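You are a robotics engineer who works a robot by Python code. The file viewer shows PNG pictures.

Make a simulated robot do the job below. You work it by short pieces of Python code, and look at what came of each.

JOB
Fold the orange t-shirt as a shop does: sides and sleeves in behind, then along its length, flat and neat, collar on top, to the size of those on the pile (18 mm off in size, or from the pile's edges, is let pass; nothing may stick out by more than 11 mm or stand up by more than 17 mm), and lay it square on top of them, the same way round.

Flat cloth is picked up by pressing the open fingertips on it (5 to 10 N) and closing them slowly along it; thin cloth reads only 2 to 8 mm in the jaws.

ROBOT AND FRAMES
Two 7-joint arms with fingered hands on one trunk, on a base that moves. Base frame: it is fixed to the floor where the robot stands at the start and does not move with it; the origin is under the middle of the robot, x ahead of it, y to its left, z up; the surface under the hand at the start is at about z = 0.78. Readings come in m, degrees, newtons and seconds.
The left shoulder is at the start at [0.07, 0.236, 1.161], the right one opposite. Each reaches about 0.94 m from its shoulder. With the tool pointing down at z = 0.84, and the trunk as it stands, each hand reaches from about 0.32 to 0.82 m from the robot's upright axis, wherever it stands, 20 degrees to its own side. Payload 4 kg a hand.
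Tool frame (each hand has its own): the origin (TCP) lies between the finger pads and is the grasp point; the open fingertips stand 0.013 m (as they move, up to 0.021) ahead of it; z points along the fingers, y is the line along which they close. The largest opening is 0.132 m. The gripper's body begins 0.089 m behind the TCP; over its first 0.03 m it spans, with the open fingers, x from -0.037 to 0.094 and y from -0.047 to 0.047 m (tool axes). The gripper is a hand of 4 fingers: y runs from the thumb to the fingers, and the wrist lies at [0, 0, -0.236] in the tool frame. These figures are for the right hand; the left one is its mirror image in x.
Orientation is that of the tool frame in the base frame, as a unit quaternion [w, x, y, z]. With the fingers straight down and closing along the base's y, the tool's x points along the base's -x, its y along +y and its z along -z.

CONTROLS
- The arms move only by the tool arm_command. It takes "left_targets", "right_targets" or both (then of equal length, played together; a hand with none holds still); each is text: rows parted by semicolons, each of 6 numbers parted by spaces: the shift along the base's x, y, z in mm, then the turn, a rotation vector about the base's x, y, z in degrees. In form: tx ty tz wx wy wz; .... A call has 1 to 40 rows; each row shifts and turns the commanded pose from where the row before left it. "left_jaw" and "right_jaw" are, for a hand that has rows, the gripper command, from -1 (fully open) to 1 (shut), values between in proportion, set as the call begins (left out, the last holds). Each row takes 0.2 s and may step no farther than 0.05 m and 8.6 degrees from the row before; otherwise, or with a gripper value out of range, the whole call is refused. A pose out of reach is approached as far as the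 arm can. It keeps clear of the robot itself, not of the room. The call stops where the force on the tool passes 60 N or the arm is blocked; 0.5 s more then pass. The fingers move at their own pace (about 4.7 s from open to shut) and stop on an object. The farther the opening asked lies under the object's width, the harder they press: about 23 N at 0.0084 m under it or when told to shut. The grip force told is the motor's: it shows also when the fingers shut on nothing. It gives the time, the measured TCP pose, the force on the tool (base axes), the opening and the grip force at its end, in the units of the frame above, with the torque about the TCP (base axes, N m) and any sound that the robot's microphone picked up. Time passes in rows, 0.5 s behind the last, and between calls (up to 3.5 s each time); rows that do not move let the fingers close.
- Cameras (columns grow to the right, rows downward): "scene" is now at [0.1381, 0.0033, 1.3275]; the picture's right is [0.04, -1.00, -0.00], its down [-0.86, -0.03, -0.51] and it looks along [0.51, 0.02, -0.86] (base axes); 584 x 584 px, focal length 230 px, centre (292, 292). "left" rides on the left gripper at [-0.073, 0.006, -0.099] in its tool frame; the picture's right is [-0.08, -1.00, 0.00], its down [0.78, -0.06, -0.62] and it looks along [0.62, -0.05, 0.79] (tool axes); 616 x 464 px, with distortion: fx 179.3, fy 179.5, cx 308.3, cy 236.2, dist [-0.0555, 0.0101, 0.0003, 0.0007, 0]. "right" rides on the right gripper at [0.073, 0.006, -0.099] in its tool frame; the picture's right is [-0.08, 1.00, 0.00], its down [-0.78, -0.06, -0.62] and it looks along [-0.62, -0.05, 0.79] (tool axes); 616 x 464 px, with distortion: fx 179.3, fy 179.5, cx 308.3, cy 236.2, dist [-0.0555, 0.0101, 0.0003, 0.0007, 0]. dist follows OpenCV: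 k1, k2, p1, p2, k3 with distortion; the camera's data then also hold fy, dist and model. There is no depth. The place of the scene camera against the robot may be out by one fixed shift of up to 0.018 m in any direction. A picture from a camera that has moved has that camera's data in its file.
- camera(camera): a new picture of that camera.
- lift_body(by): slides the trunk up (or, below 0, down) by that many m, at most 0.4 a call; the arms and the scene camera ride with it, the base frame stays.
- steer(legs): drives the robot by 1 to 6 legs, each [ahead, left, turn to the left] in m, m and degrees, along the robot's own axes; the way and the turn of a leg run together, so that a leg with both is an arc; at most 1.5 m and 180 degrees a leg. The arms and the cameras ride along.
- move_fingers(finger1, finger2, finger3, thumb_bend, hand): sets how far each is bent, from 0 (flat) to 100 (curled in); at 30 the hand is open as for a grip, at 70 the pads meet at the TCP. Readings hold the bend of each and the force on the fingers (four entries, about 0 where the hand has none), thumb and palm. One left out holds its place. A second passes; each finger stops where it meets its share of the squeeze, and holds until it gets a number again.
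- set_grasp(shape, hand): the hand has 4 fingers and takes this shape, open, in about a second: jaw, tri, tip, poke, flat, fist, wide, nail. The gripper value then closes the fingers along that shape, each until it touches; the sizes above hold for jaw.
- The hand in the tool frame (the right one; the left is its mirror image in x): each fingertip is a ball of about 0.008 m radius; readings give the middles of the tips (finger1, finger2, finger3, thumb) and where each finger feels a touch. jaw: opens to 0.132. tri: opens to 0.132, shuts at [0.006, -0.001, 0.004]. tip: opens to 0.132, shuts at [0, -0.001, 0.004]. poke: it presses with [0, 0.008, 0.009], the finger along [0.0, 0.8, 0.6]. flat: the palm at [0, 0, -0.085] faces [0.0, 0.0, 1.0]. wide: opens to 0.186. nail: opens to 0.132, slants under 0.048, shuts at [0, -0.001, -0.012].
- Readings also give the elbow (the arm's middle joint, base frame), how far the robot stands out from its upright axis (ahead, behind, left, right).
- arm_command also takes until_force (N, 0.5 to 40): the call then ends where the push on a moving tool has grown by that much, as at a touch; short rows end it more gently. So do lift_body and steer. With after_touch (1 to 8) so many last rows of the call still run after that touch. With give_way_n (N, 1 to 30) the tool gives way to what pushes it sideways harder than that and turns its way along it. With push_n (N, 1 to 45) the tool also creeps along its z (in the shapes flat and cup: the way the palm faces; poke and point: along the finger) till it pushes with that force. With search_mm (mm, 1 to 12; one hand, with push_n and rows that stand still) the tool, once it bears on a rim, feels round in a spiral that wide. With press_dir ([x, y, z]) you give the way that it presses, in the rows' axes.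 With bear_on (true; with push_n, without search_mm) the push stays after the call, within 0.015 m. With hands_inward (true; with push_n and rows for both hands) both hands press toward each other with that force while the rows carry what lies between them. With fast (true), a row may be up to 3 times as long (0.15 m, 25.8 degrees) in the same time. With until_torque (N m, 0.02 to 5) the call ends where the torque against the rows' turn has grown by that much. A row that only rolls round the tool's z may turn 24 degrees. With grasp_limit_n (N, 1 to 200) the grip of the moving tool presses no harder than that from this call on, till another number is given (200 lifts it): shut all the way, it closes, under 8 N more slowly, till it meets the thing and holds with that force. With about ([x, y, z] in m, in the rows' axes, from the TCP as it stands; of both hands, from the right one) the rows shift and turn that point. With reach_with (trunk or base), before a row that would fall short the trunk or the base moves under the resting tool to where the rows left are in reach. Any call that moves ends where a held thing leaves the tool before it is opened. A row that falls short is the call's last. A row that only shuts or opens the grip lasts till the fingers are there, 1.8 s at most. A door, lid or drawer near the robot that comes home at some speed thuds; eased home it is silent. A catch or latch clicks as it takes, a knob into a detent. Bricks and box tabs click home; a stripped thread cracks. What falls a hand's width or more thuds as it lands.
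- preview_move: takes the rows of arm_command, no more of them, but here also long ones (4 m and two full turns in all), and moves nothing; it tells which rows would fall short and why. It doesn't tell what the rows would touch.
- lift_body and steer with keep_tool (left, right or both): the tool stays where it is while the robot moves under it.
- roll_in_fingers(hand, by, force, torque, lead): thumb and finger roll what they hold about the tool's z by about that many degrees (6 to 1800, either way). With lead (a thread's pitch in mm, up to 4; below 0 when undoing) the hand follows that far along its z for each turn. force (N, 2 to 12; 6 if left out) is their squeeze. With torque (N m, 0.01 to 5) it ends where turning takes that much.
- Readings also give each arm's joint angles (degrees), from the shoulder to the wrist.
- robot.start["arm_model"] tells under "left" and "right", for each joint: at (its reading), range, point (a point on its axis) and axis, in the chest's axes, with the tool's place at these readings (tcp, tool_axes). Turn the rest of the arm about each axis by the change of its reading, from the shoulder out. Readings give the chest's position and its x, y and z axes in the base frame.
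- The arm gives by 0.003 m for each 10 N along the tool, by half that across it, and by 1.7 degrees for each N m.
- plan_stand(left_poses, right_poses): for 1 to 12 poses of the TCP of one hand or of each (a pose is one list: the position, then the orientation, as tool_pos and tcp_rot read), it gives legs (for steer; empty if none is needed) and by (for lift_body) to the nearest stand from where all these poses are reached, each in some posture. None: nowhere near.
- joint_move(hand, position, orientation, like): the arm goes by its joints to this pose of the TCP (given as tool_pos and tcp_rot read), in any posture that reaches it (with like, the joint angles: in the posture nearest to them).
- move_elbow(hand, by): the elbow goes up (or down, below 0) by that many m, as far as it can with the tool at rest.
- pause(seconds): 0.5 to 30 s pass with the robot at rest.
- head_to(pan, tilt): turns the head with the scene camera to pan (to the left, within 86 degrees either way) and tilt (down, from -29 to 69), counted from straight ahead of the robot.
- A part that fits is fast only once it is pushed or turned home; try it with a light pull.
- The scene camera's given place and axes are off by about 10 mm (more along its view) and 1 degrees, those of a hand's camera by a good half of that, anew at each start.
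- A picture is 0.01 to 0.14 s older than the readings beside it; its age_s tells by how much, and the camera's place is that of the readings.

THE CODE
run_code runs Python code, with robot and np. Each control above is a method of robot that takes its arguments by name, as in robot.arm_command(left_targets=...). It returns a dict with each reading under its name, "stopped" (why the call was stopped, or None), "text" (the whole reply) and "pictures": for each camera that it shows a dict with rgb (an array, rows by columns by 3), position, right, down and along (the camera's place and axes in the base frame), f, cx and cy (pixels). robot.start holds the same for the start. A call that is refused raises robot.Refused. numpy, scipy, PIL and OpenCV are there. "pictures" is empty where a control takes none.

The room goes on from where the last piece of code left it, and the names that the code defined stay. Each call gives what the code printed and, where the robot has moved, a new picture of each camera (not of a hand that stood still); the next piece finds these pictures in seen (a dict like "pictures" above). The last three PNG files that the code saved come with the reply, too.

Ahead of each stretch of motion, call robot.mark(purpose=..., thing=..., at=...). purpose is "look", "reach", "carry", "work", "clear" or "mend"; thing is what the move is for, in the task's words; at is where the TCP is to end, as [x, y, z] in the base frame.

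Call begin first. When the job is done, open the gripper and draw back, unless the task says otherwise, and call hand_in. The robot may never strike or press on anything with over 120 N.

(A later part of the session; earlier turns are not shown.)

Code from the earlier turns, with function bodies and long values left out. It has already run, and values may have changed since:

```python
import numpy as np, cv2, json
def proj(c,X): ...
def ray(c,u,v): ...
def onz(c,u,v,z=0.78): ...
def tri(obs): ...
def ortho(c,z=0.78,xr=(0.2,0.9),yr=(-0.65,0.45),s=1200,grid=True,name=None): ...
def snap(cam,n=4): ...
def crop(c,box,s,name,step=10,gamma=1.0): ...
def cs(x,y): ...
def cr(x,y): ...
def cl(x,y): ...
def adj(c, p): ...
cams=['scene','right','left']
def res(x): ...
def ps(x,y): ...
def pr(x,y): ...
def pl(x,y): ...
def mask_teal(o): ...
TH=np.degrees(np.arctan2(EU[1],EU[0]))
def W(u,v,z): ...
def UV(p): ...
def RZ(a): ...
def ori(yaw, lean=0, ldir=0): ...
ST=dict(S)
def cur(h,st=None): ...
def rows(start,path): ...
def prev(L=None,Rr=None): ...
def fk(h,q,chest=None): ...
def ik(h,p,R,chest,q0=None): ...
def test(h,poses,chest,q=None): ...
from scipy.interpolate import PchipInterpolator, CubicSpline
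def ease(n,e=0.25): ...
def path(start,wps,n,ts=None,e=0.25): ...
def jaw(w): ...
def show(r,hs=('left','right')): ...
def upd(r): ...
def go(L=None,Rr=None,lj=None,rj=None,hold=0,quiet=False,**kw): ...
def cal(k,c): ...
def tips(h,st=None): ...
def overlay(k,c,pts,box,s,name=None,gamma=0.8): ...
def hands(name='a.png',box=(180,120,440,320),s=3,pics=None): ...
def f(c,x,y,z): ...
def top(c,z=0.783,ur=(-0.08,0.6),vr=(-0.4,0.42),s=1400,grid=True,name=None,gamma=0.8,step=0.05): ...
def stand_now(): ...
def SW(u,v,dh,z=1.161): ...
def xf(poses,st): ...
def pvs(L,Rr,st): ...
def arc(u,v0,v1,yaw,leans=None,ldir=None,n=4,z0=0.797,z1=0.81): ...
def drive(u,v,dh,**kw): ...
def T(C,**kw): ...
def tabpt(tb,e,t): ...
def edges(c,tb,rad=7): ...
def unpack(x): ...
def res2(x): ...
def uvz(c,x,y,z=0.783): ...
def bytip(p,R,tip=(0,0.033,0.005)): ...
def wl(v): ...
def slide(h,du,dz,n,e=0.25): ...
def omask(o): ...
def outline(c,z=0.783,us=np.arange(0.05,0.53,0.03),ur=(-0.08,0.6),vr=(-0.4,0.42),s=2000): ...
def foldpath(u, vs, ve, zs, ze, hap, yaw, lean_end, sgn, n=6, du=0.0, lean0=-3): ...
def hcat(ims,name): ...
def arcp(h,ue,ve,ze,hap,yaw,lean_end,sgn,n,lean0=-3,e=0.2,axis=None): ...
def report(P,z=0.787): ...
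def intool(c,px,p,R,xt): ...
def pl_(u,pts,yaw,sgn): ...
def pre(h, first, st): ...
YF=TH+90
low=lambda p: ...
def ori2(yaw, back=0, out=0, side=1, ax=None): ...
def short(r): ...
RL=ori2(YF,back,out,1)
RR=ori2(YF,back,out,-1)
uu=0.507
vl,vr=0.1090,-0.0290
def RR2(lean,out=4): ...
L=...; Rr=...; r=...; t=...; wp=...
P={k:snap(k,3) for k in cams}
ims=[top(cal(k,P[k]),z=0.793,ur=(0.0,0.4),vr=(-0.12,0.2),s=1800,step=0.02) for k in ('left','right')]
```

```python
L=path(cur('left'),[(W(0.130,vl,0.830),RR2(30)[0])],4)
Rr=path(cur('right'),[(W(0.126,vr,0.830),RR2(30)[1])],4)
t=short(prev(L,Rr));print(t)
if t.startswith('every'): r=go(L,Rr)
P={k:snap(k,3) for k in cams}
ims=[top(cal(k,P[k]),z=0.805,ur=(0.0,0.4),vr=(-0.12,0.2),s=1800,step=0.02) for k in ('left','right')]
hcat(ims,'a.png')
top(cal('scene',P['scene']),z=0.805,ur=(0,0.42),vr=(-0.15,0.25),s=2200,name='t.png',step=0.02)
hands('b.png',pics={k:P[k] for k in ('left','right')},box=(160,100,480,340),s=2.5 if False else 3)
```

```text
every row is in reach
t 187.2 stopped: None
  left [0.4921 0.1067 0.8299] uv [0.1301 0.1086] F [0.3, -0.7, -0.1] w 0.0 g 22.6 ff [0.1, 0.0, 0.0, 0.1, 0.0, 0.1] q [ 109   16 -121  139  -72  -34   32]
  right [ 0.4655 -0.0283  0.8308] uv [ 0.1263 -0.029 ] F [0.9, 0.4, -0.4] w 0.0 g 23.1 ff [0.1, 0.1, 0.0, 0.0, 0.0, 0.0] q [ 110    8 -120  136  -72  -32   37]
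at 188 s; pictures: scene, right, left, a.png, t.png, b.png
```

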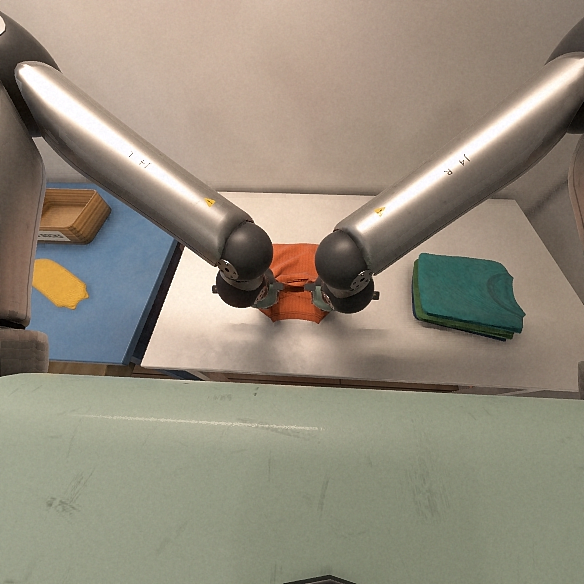

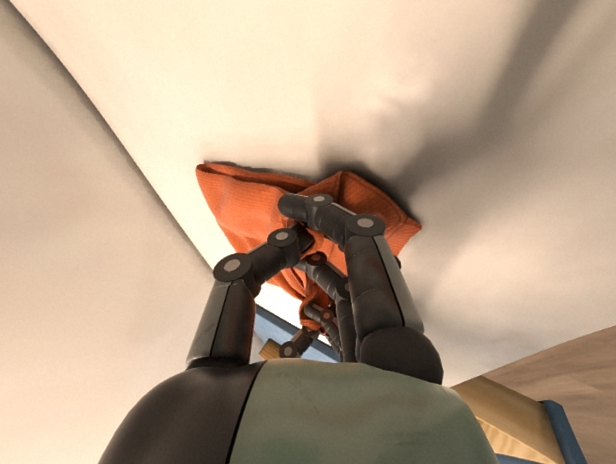

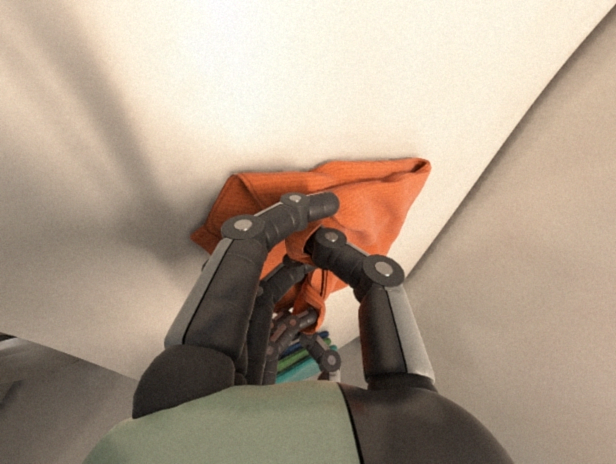

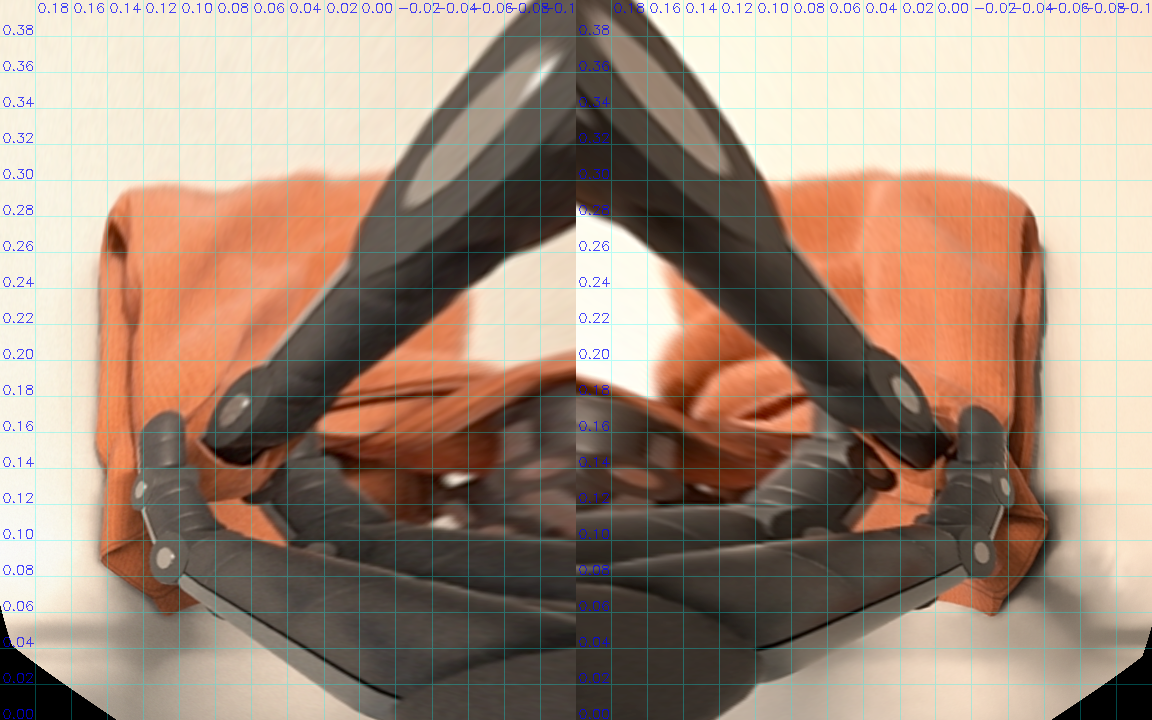

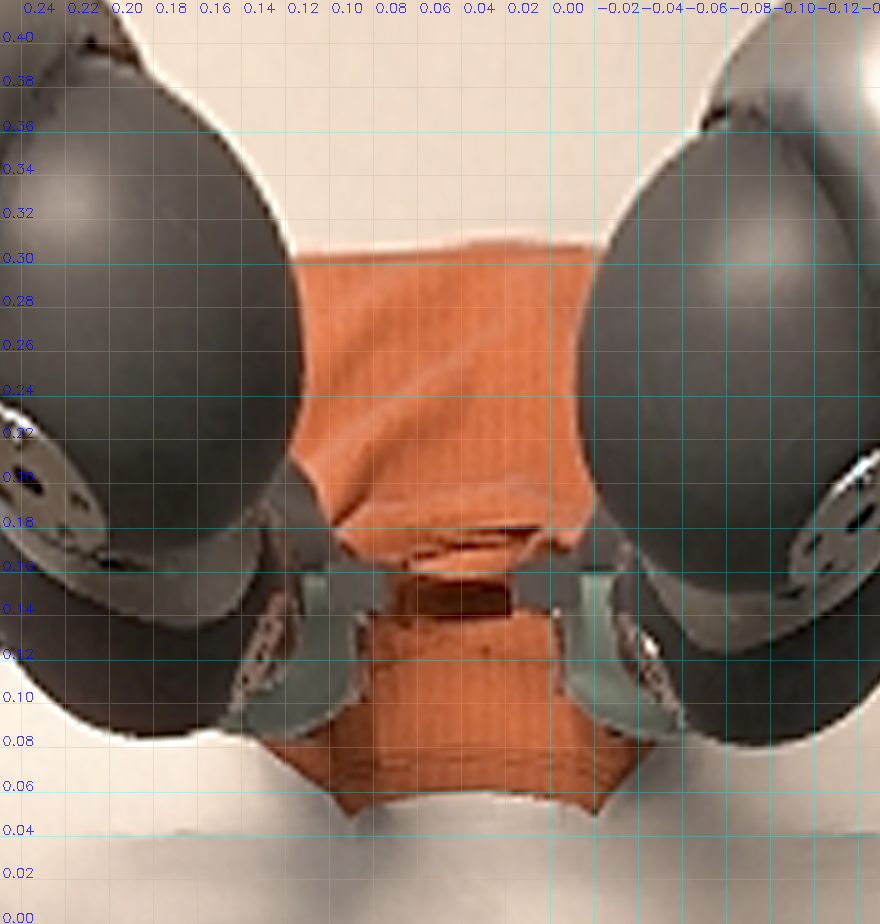

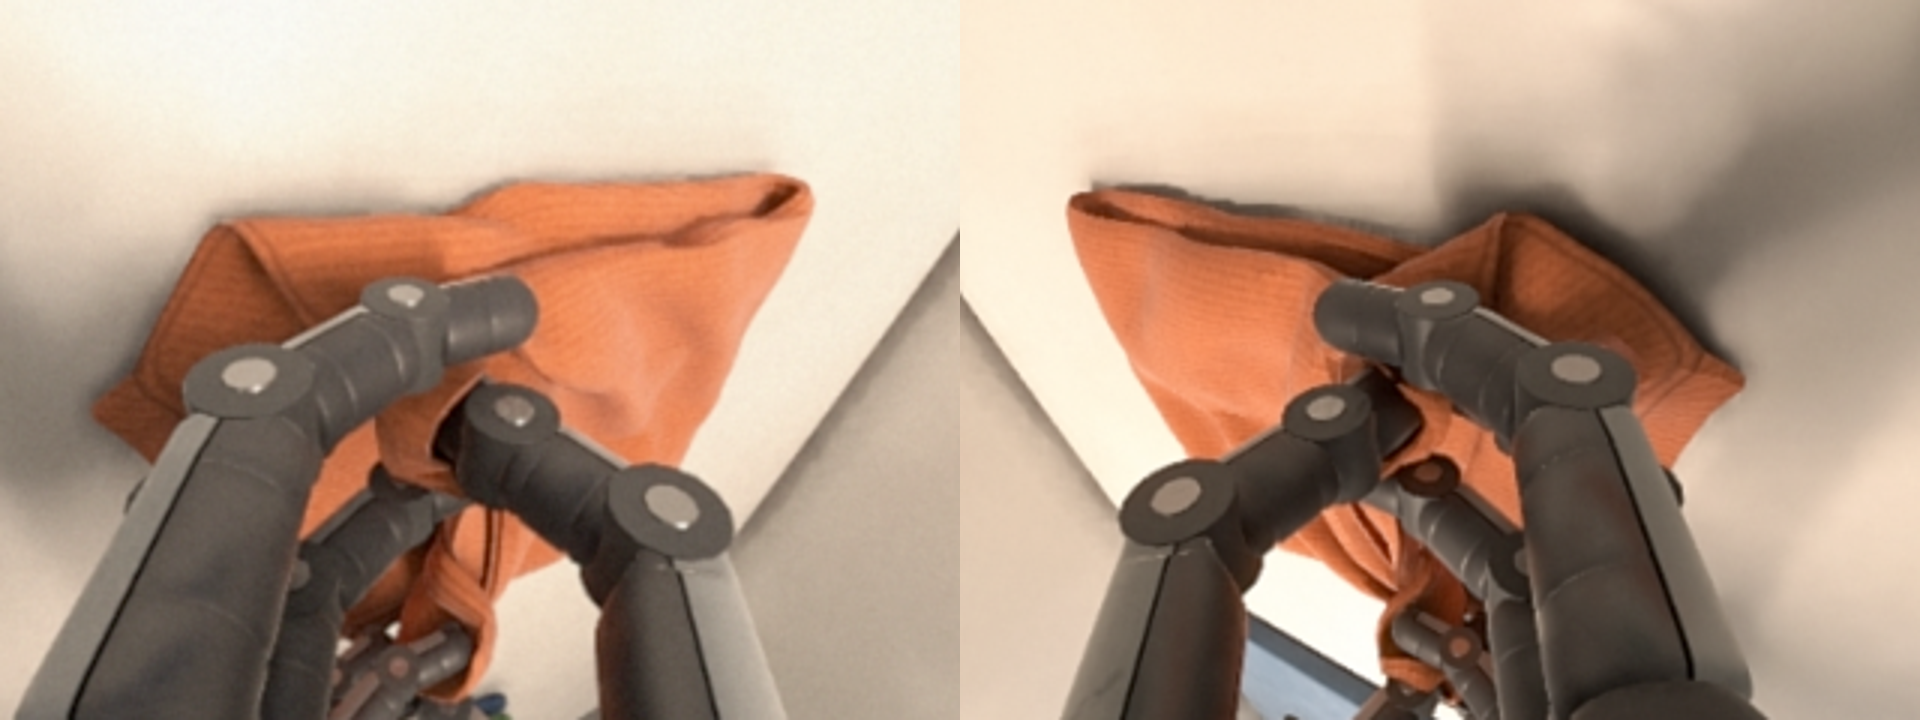

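```python
for h in ('left','right'): print(h,[np.r_[UV(p),p[2]].round(3).tolist() for p in tips(h)],ST[h+'_bend'])
n=15
tt=(np.arange(n)+1)*0.2
def rel(h,side,v):
    p0=tips(h)[3];u0=UV(p0)[0];y0=ST[h+'_fingertips'][3][1]
    fu=PchipInterpolator([0,0.8,1.6,2.5,3.0],[u0,u0-0.005,u0-0.022,0.086,0.082])
    fz=PchipInterpolator([0,0.8,1.6,2.4,3.0],[p0[2],0.827,0.8235,0.8235,0.85])
    fl=PchipInterpolator([0,0.8,1.8,3.0],[30,17,0,0])
    out=[]
    for t in tt:
        y=y0+(-0.031-y0)*min(1,t/1.6)
        out.append(bytip(W(float(fu(t)),v,float(fz(t))),ori2(YF,-float(fl(t)),4,side),(0,y,0.004)))
    return out
L=rel('left',1,vl);Rr=rel('right',-1,vr)
print(np.array([np.r_[UV(p),p[2]] for p,_ in L]).round(3))
t=short(prev(L,Rr));print(t)
```

```text
left [[0.137, 0.131, 0.832], [0.117, 0.108, 0.816], [0.137, 0.086, 0.835], [0.129, 0.108, 0.828]] [77.0, 64.0, 77.0, 70.0]
right [[0.132, -0.052, 0.832], [0.115, -0.028, 0.817], [0.136, -0.007, 0.837], [0.126, -0.028, 0.829]] [76.0, 64.0, 78.0, 70.0]
[[0.125 0.109 0.831]
 [0.12  0.109 0.829]
 [0.115 0.109 0.827]
 [0.109 0.109 0.826]
 [0.102 0.109 0.826]
 [0.094 0.109 0.826]
 [0.085 0.109 0.826]
 [0.076 0.109 0.827]
 [0.071 0.109 0.827]
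 [0.066 0.109 0.827]
 [0.061 0.109 0.827]
 [0.056 0.109 0.827]
 [0.054 0.109 0.832]
 [0.052 0.109 0.842]
 [0.051 0.109 0.854]]
every row is in reach
at 191 s; pictures: scene
```

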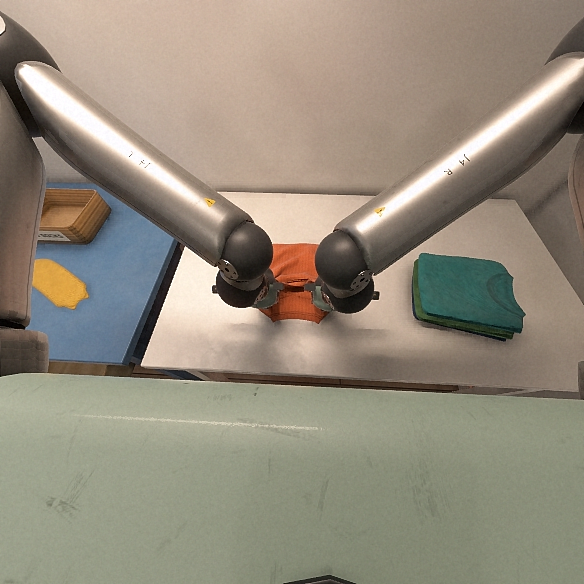

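```python
robot.mark(purpose='work',thing='let go of the hem and smooth its edge down',at=[float(x) for x in Rr[-1][0]])
r=go(L,Rr,lj=jaw(0.046),rj=jaw(0.046))
P={k:snap(k,3) for k in cams}
ims=[top(cal(k,P[k]),z=0.805,ur=(0.0,0.4),vr=(-0.12,0.2),s=1800,step=0.02) for k in ('left','right')]
hcat(ims,'a.png')
top(cal('scene',P['scene']),z=0.8,ur=(0,0.42),vr=(-0.15,0.25),s=2200,name='t.png',step=0.02)
hands('b.png',pics={k:P[k] for k in ('left','right')},box=(160,100,480,340),s=3)
```

```text
t 194.8 stopped: None
  left [0.413  0.1204 0.8547] uv [0.0498 0.1089] F [-0.2, -0.1, -0.2] w 0.0455 g 0.0 ff [0.1, 0.0, 0.0, 0.0, 0.0, 0.0] q [ 111   28 -111  137  -65    4   16]
  right [ 0.3901 -0.0156  0.8541] uv [ 0.0498 -0.029 ] F [0.7, 0.2, 0.2] w 0.0462 g 0.0 ff [0.0, 0.0, 0.1, 0.0, 0.1, 0.0] q [ 111   21 -110  133  -64    5   20]
at 195 s; pictures: scene, right, left, a.png, t.png, b.png
```

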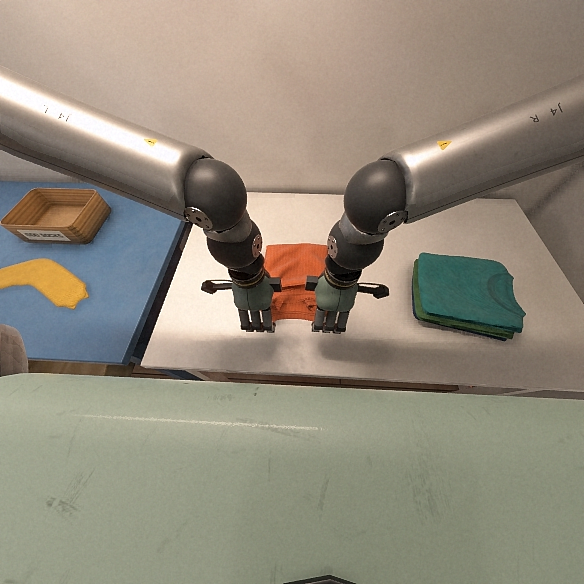

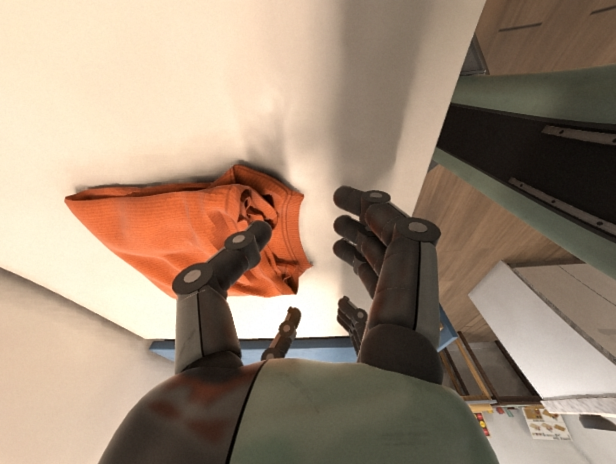

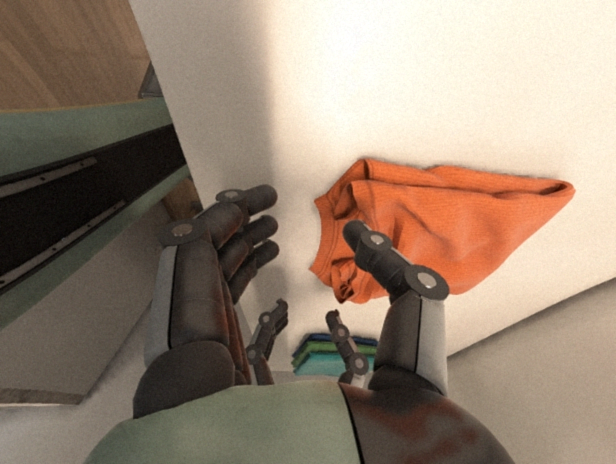

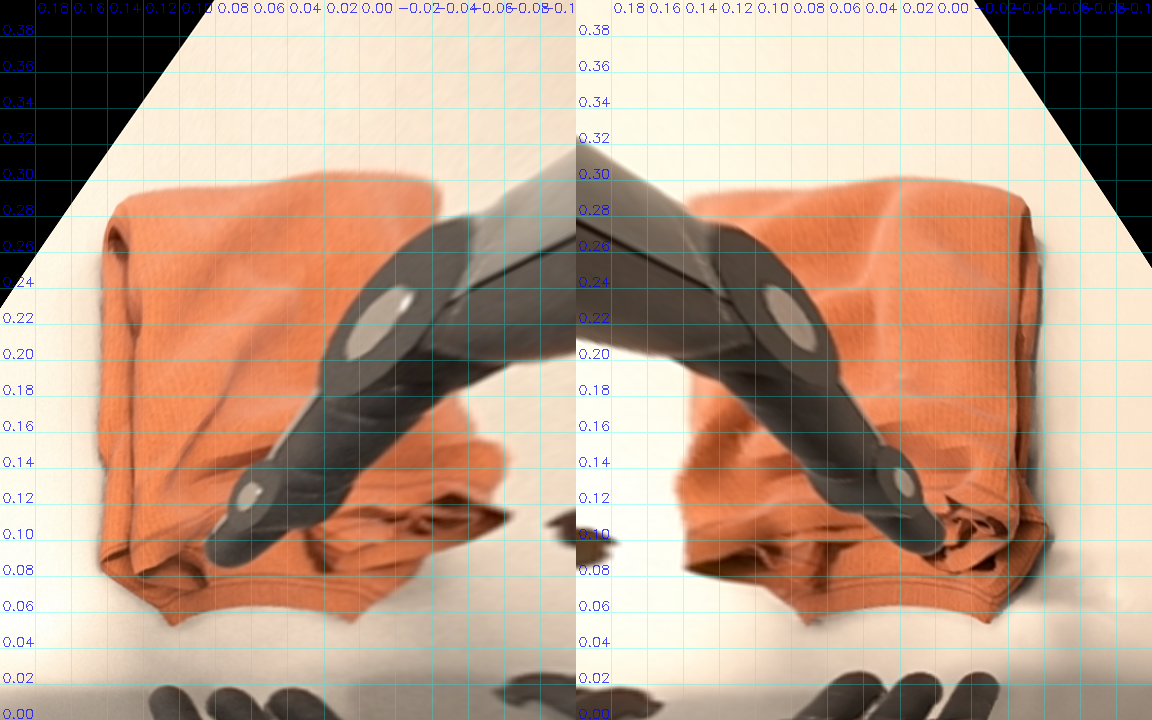

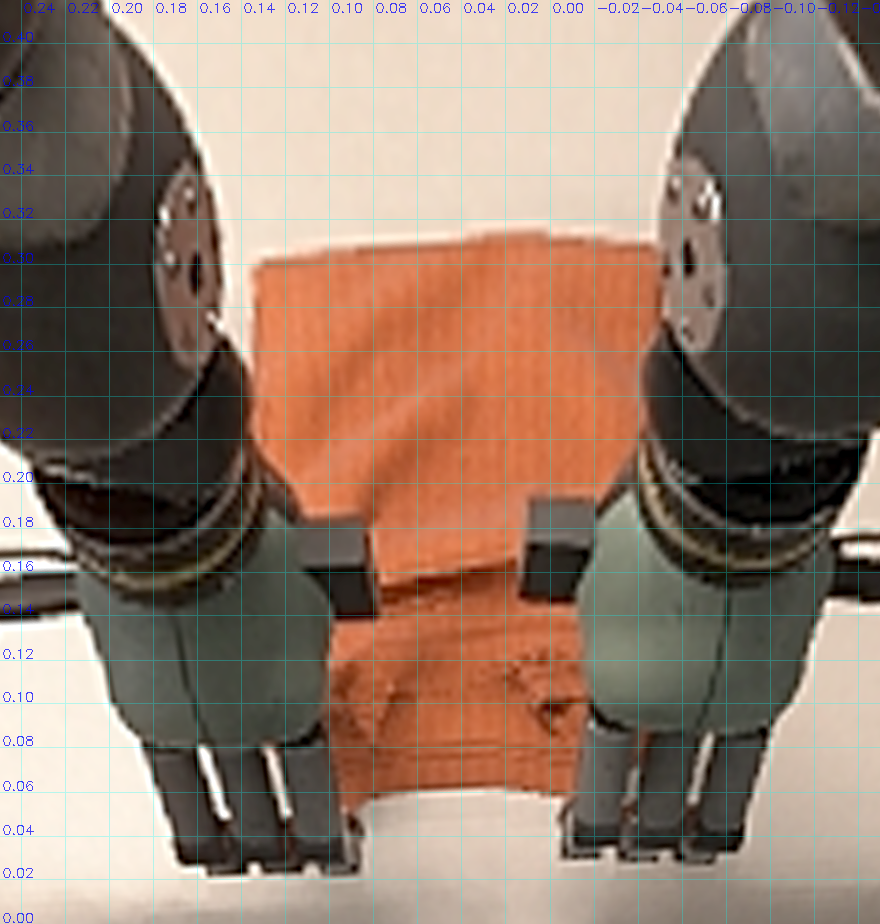

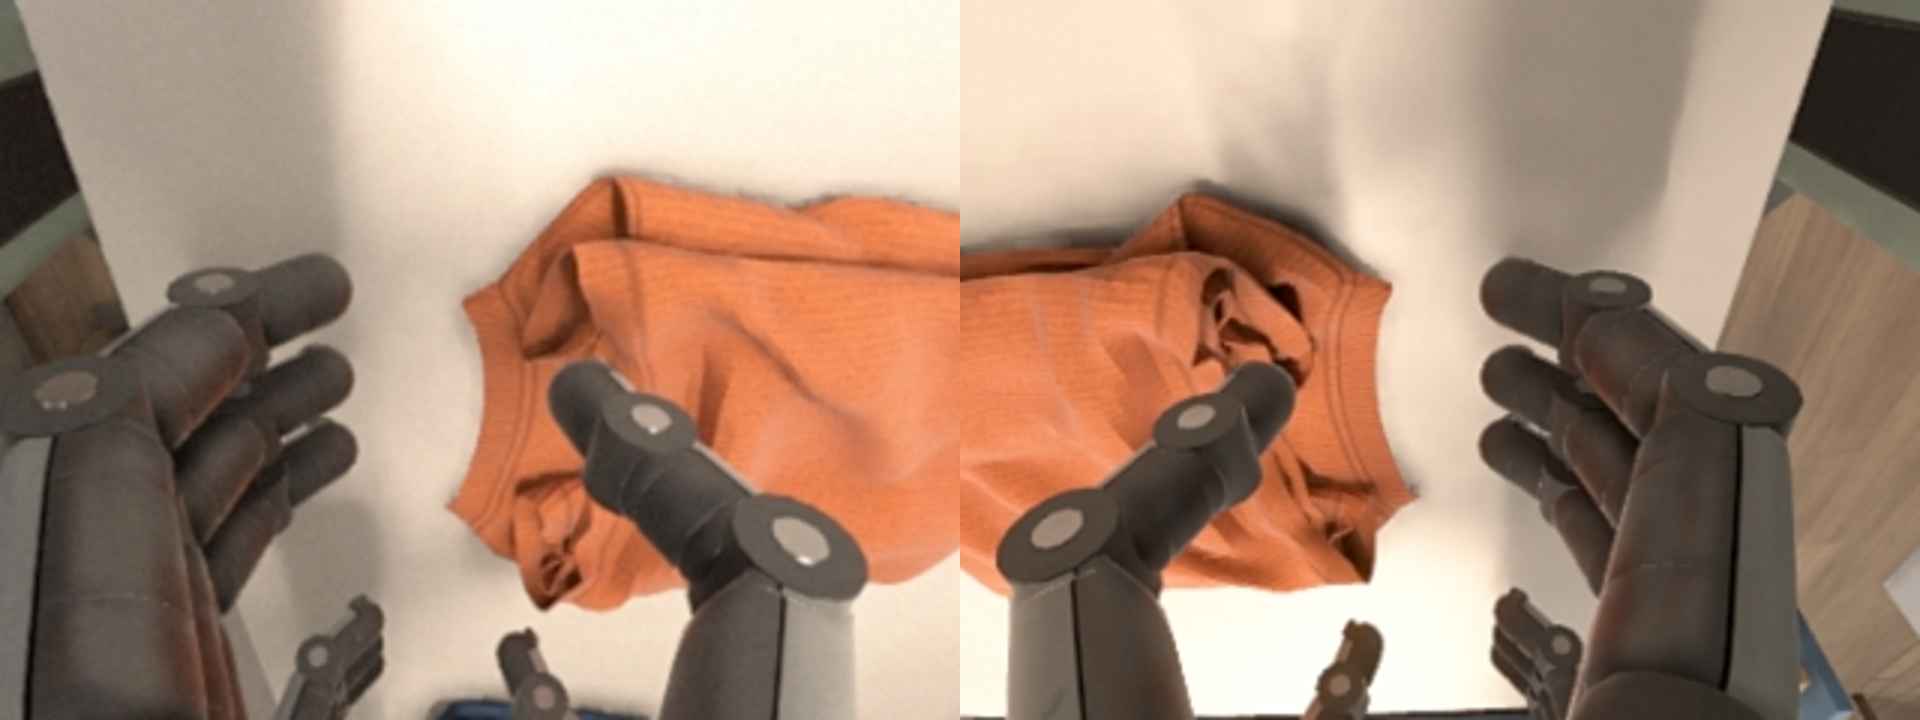

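```python
P={k:snap(k,8) for k in cams}
PH=P
crop(P['right'],(200,150,320,270),8,'a.png',gamma=0.8)
crop(P['left'],(295,200,415,320),8,'b.png',gamma=0.8)
crop(P['scene'],(250,230,350,335),9,'c.png',gamma=0.8)
```

```text
at 195 s; pictures: a.png, b.png, c.png
```

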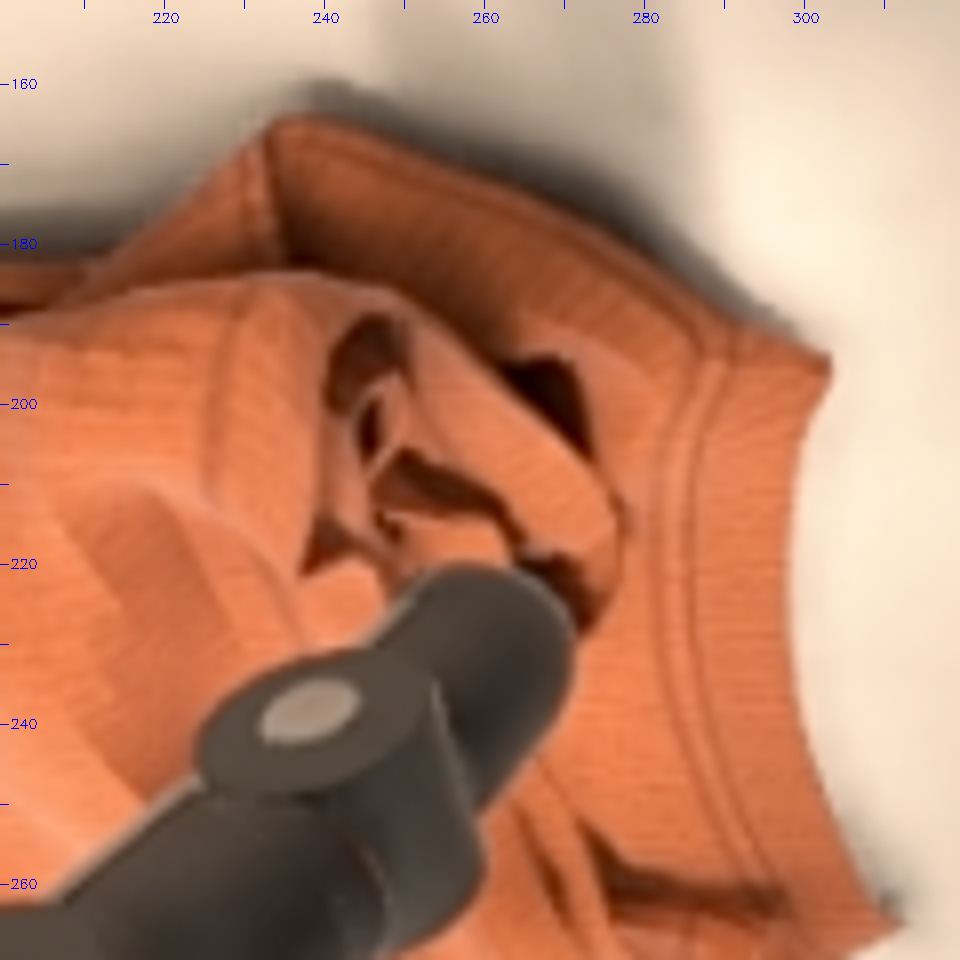

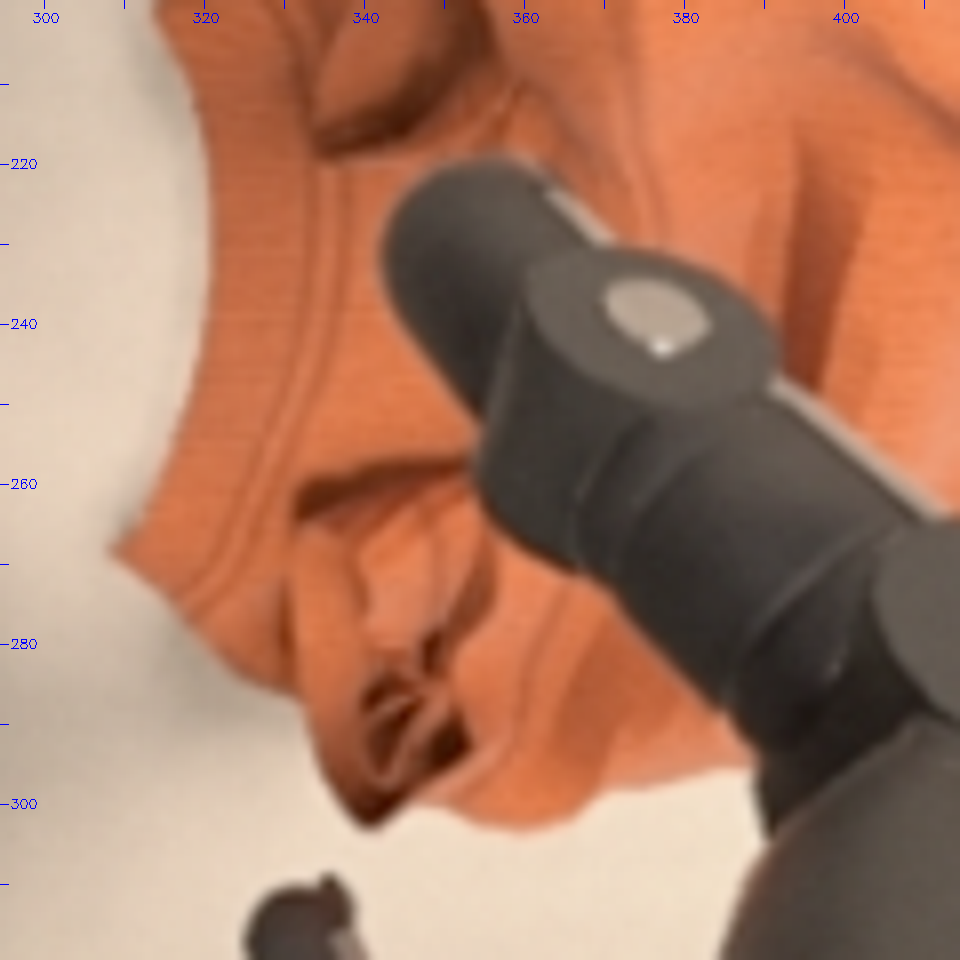

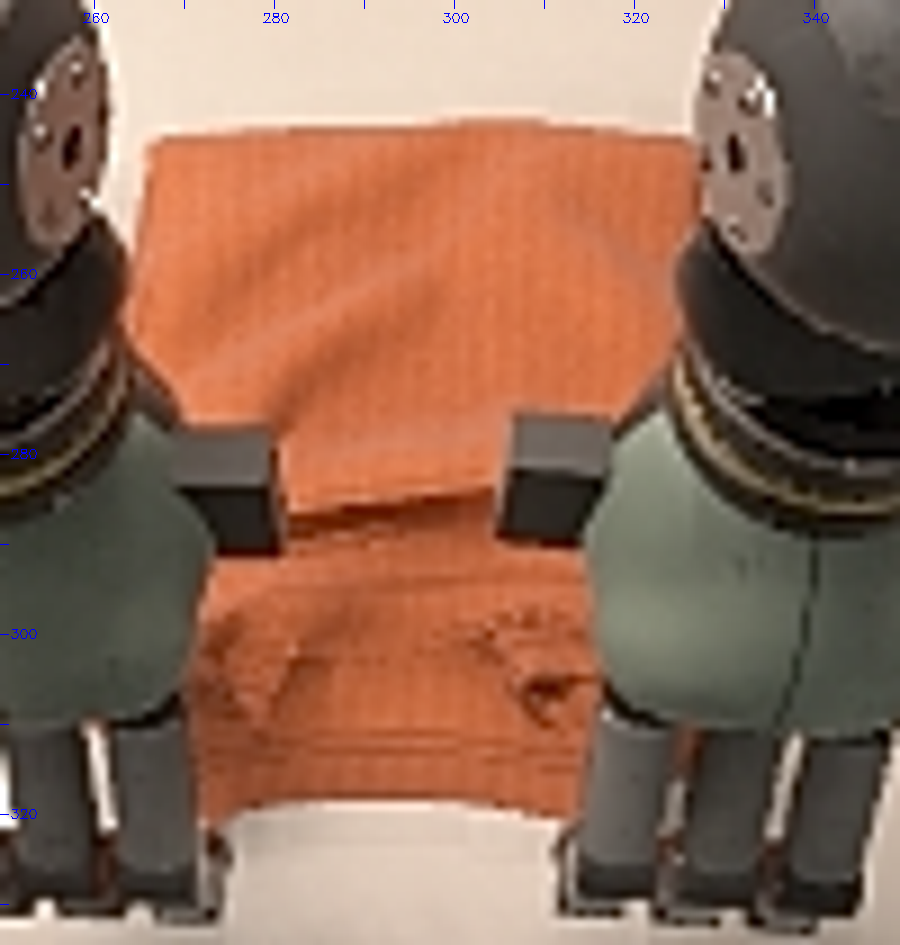

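```python
C={k:cal(k,P[k]) for k in cams}
print('collar R',T(C,right=(303.5,195),left=(308,268.5)))
print('collar L',T(C,right=(312.5,265),left=(314.5,200)))
print('flap tip R',T(C,right=(277,214),left=(331,270)))
print('flap tip R2',T(C,right=(271,228),left=(331.5,264),scene=(310,308)))
print('corner top',T(C,right=(248,188),left=(341,302.5)))
print('inner curl',T(C,right=(246,207),left=(343,297)))
print('edge notch',T(C,right=(238,220),left=(349,279)))
print('left flap tip',T(C,right=(298,263),left=(334,218),scene=(278,309)))
print('left hem corner',T(C,right=(296.5,293),left=(351,181.5)))
# plane sweep
def sweep(C,ks,ur,vr,zs,s=1500,win=15):
    best=None;sc=[]
    for z in zs:
        g=[cv2.cvtColor(top(C[k],z,ur,vr,s,grid=False,gamma=1),cv2.COLOR_RGB2GRAY).astype(np.float32) for k in ks]
        a,b=g;B=lambda x:cv2.GaussianBlur(x,(0,0),win/2.5)
        ma,mb=B(a),B(b);n=(B(a*b)-ma*mb)/np.sqrt((B(a*a)-ma*ma+2)*(B(b*b)-mb*mb+2));sc.append(n)
    sc=np.array(sc);return np.array(zs)[sc.argmax(0)],sc.max(0)
ims=[top(C[k],z=0.812,ur=(0.04,0.22),vr=(-0.08,0.16),s=2600,step=0.02) for k in ('left','right','scene')]
hcat(ims,'a.png')
```

```text
collar R (array([ 0.0549, -0.0192,  0.787 ]), [array([-0.2,  0. ]), array([-0.1, -0. ])])
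collar L (array([0.0539, 0.0938, 0.7868]), [array([-0.1,  0. ]), array([-0.2, -0. ])])
flap tip R (array([ 0.0846, -0.0056,  0.7977]), [array([-0.8,  0.2]), array([-0.6, -0.2])])
flap tip R2 (array([0.0891, 0.0041, 0.8016]), [array([ 2.5, -3.9]), array([3.6, 3.9]), array([-2. ,  0.8])])
corner top (array([ 0.1002, -0.0473,  0.821 ]), [array([-5.4,  1.7]), array([-3. , -1.2])])
inner curl (array([ 0.1031, -0.0316,  0.8223]), [array([-1.1,  0.4]), array([-0.7, -0.3])])
edge notch (array([ 0.1148, -0.0118,  0.8093]), [array([ 5.3, -1.7]), array([3.6, 1.7])])
left flap tip (array([0.0777, 0.0798, 0.7976]), [array([-3.7,  2.7]), array([2.3, 0.9]), array([0.4, 3.3])])
left hem corner (array([0.0802, 0.1273, 0.8105]), [array([ 0.2, -0.1]), array([0.3, 0.1])])
at 195 s; pictures: a.png
```

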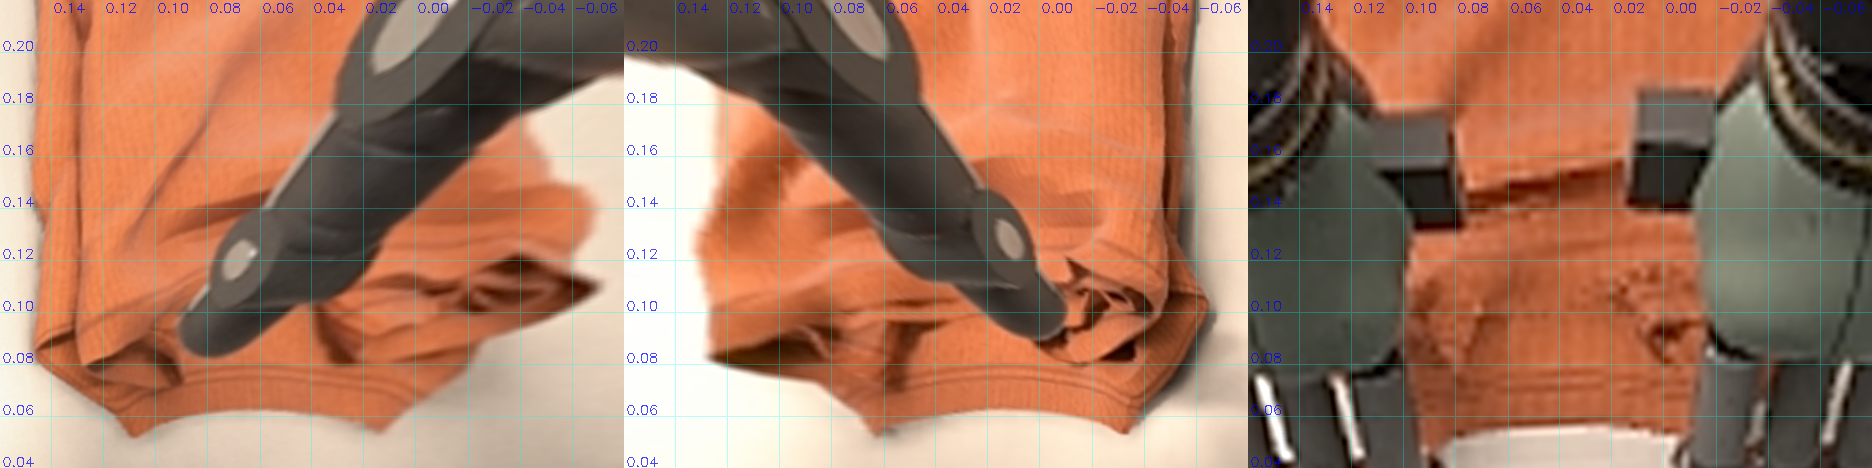

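```python
def pair(u,v,z,phi,lean,sep=0.138,out=4):
    # phi: heading (table frame) of the thumb side; lean>0: wrist toward the fingers' side
    e=np.array([-np.sin(np.radians(phi)),np.cos(np.radians(phi))])*sep/2
    return [(W(u+s*e[0],v+s*e[1],z),ori2(YF+phi,-lean,out,s,ax=TH+phi)) for s in (1,-1)]
PHI=-98
dP=np.array([np.cos(np.radians(PHI)),np.sin(np.radians(PHI))])
cP=UV(np.array([0.431,-0.395]));print('pile centre',cP)
def onp(a,b=0): return cP+a*dP+b*np.array([-dP[1],dP[0]])
def seq(ps): return [p[0] for p in ps],[p[1] for p in ps]
for z,l in [(1.06,0),(1.06,20),(1.06,35)]:
    ps=[pair(0.088,0.04,0.81,0,15),pair(0.13,0.04,0.93,0,15),pair(0.2,0.04,z,0,l)]
    print('lift',z,l,short(prev(*seq(ps)))[:200])
for bu,bv,bh in [(-0.24,-0.12,-45),(-0.24,-0.12,-55),(-0.24,-0.2,-40),(-0.24,-0.2,-50)]:
  for le in (0,-20,-35):
    st=SW(bu,bv,bh)
    c0=np.array([bu,bv])+0.5*np.array([np.cos(np.radians(bh)),np.sin(np.radians(bh))])
    ps=[pair(*c0,1.07,bh,20),pair(*onp(-0.125),1.06,PHI,10),pair(*onp(-0.03),0.99,PHI,le/3),pair(*onp(0.04),0.92,PHI,le*2/3),pair(*onp(0.075),0.865,PHI,le)]
    print(bu,bv,bh,le,pvs(*seq(ps),st)[:170].replace('\n',' | '))
```

```text
pile centre [ 0.1532 -0.3963]
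lift 1.06 0 every row is in reach
lift 1.06 20 every row is in reach
lift 1.06 35 every row is in reach
-0.24 -0.12 -45 0 every row is in reach
-0.24 -0.12 -45 -20 every row is in reach
-0.24 -0.12 -45 -35 left hand would fall short: row 5 (row 5: joint 3, 5 at its end (1 is at the shoulder); short by 0.055 m and 10.0 degrees; the last pose is in reach with the trunk moved 
-0.24 -0.12 -55 0 right hand would fall short: row 2, 3 (row 2: the arm would meet the robot's body; short by 0.055 m and 7.0 degrees; another posture of the arm reaches the last pose; wit
-0.24 -0.12 -55 -20 right hand would fall short: row 2 (row 2: the arm would meet the robot's body; short by 0.055 m and 7.0 degrees; another posture of the arm reaches the last pose; with r
-0.24 -0.12 -55 -35 left hand would fall short: row 5 (row 5: joint 3, 5 at its end (1 is at the shoulder); short by 0.033 m and 6.0 degrees; the last pose is in reach with the trunk moved b
-0.24 -0.2 -40 0 right hand would fall short: row 2 (row 2: the arm would meet the robot's body; short by 0.042 m and 8.0 degrees; another posture of the arm reaches the last pose; with r
-0.24 -0.2 -40 -20 right hand would fall short: row 2 (row 2: the arm would meet the robot's body; short by 0.042 m and 8.0 degrees; another posture of the arm reaches the last pose; with r
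-0.24 -0.2 -40 -35 left hand would fall short: row 5 (row 5: joint 3, 5 at its end (1 is at the shoulder); short by 0.019 m and 4.0 degrees; the last pose is in reach with the trunk moved b
-0.24 -0.2 -50 0 right hand would fall short: row 2, 3 (row 2: the arm would meet the robot's body; short by 0.092 m and 12.0 degrees; the last pose is in reach with the trunk moved by -0
-0.24 -0.2 -50 -20 right hand would fall short: row 2, 3 (row 2: the arm would meet the robot's body; short by 0.092 m and 12.0 degrees; another posture of the arm reaches the last pose; wi
-0.24 -0.2 -50 -35 right hand would fall short: row 2, 3 (row 2: the arm would meet the robot's body; short by 0.092 m and 12.0 degrees; another posture of the arm reaches the last pose; wi
at 195 s; pictures: scene
```

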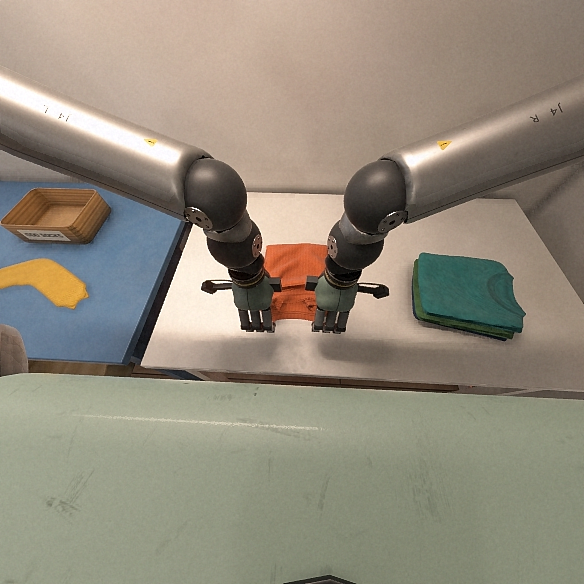

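```python
TT=(0,-0.032,0.0035)
def thumbpath(h,side,v,uland,uend):
    wp=[(uland-0.012,0.852,0),(uland+0.002,0.832,0),(uland,0.810,0),((uland+uend)/2,0.805,1.5),(uend,0.801,3.5)]
    w=[bytip(W(u,v,z),ori2(YF,-l,4,side),TT) for u,z,l in wp]
    return path(cur(h),w,11,ts=[0,0.26,0.42,0.6,0.8,1],e=0.12)
L=thumbpath('left',1,vl,0.132,0.120);Rr=thumbpath('right',-1,vr,0.139,0.120)
print(np.array([np.r_[UV(p),p[2]] for p,_ in Rr]).round(3))
t=short(prev(L,Rr));print(t)
if t.startswith('every'):
    robot.mark(purpose='reach',thing='smooth the hem and take the folded t-shirt at both shoulders',at=[float(x) for x in Rr[-1][0]])
    r=go(L,Rr)
    P={k:snap(k,4) for k in cams}
    for h in ('left','right'): print(h,[np.r_[UV(p),p[2]].round(3).tolist() for p in tips(h)],ST[h+'_bend'])
    ims=[top(cal(k,P[k]),z=0.8,ur=(0.02,0.34),vr=(-0.08,0.16),s=2400,step=0.02) for k in ('left','right','scene')]
    hcat(ims,'a.png')
    hands('b.png',pics={k:P[k] for k in ('left','right')},box=(200,130,420,330),s=4)
```

```text
[[ 0.061 -0.029  0.855]
 [ 0.08  -0.029  0.855]
 [ 0.094 -0.029  0.855]
 [ 0.105 -0.029  0.846]
 [ 0.109 -0.029  0.831]
 [ 0.108 -0.029  0.818]
 [ 0.105 -0.029  0.811]
 [ 0.1   -0.029  0.809]
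 [ 0.095 -0.029  0.806]
 [ 0.09  -0.029  0.804]
 [ 0.088 -0.029  0.803]]
every row is in reach
t 197.5 stopped: None
  left [0.4509 0.1148 0.8023] uv [0.0881 0.1097] F [0.7, -0.4, 2.0] w 0.0462 g 0.1 ff [0.0, 0.0, 0.1, 0.0, 0.0, 0.0] q [ 105   26 -117  130  -63   -6   10]
  right [ 0.4276 -0.0228  0.803 ] uv [ 0.088  -0.0299] F [1.4, 0.1, 2.3] w 0.0469 g 0.1 ff [0.0, 0.0, 0.0, 0.1, 0.0, 0.0] q [ 105   20 -116  126  -62   -4   13]
left [[0.058, 0.132, 0.793], [0.057, 0.109, 0.796], [0.058, 0.086, 0.797], [0.122, 0.11, 0.801]] [56.0, 56.0, 56.0, 56.0]
right [[0.057, -0.052, 0.794], [0.057, -0.03, 0.796], [0.057, -0.006, 0.798], [0.12, -0.029, 0.801]] [56.0, 56.0, 56.0, 56.0]
at 198 s; pictures: scene, right, left, a.png, b.png
```

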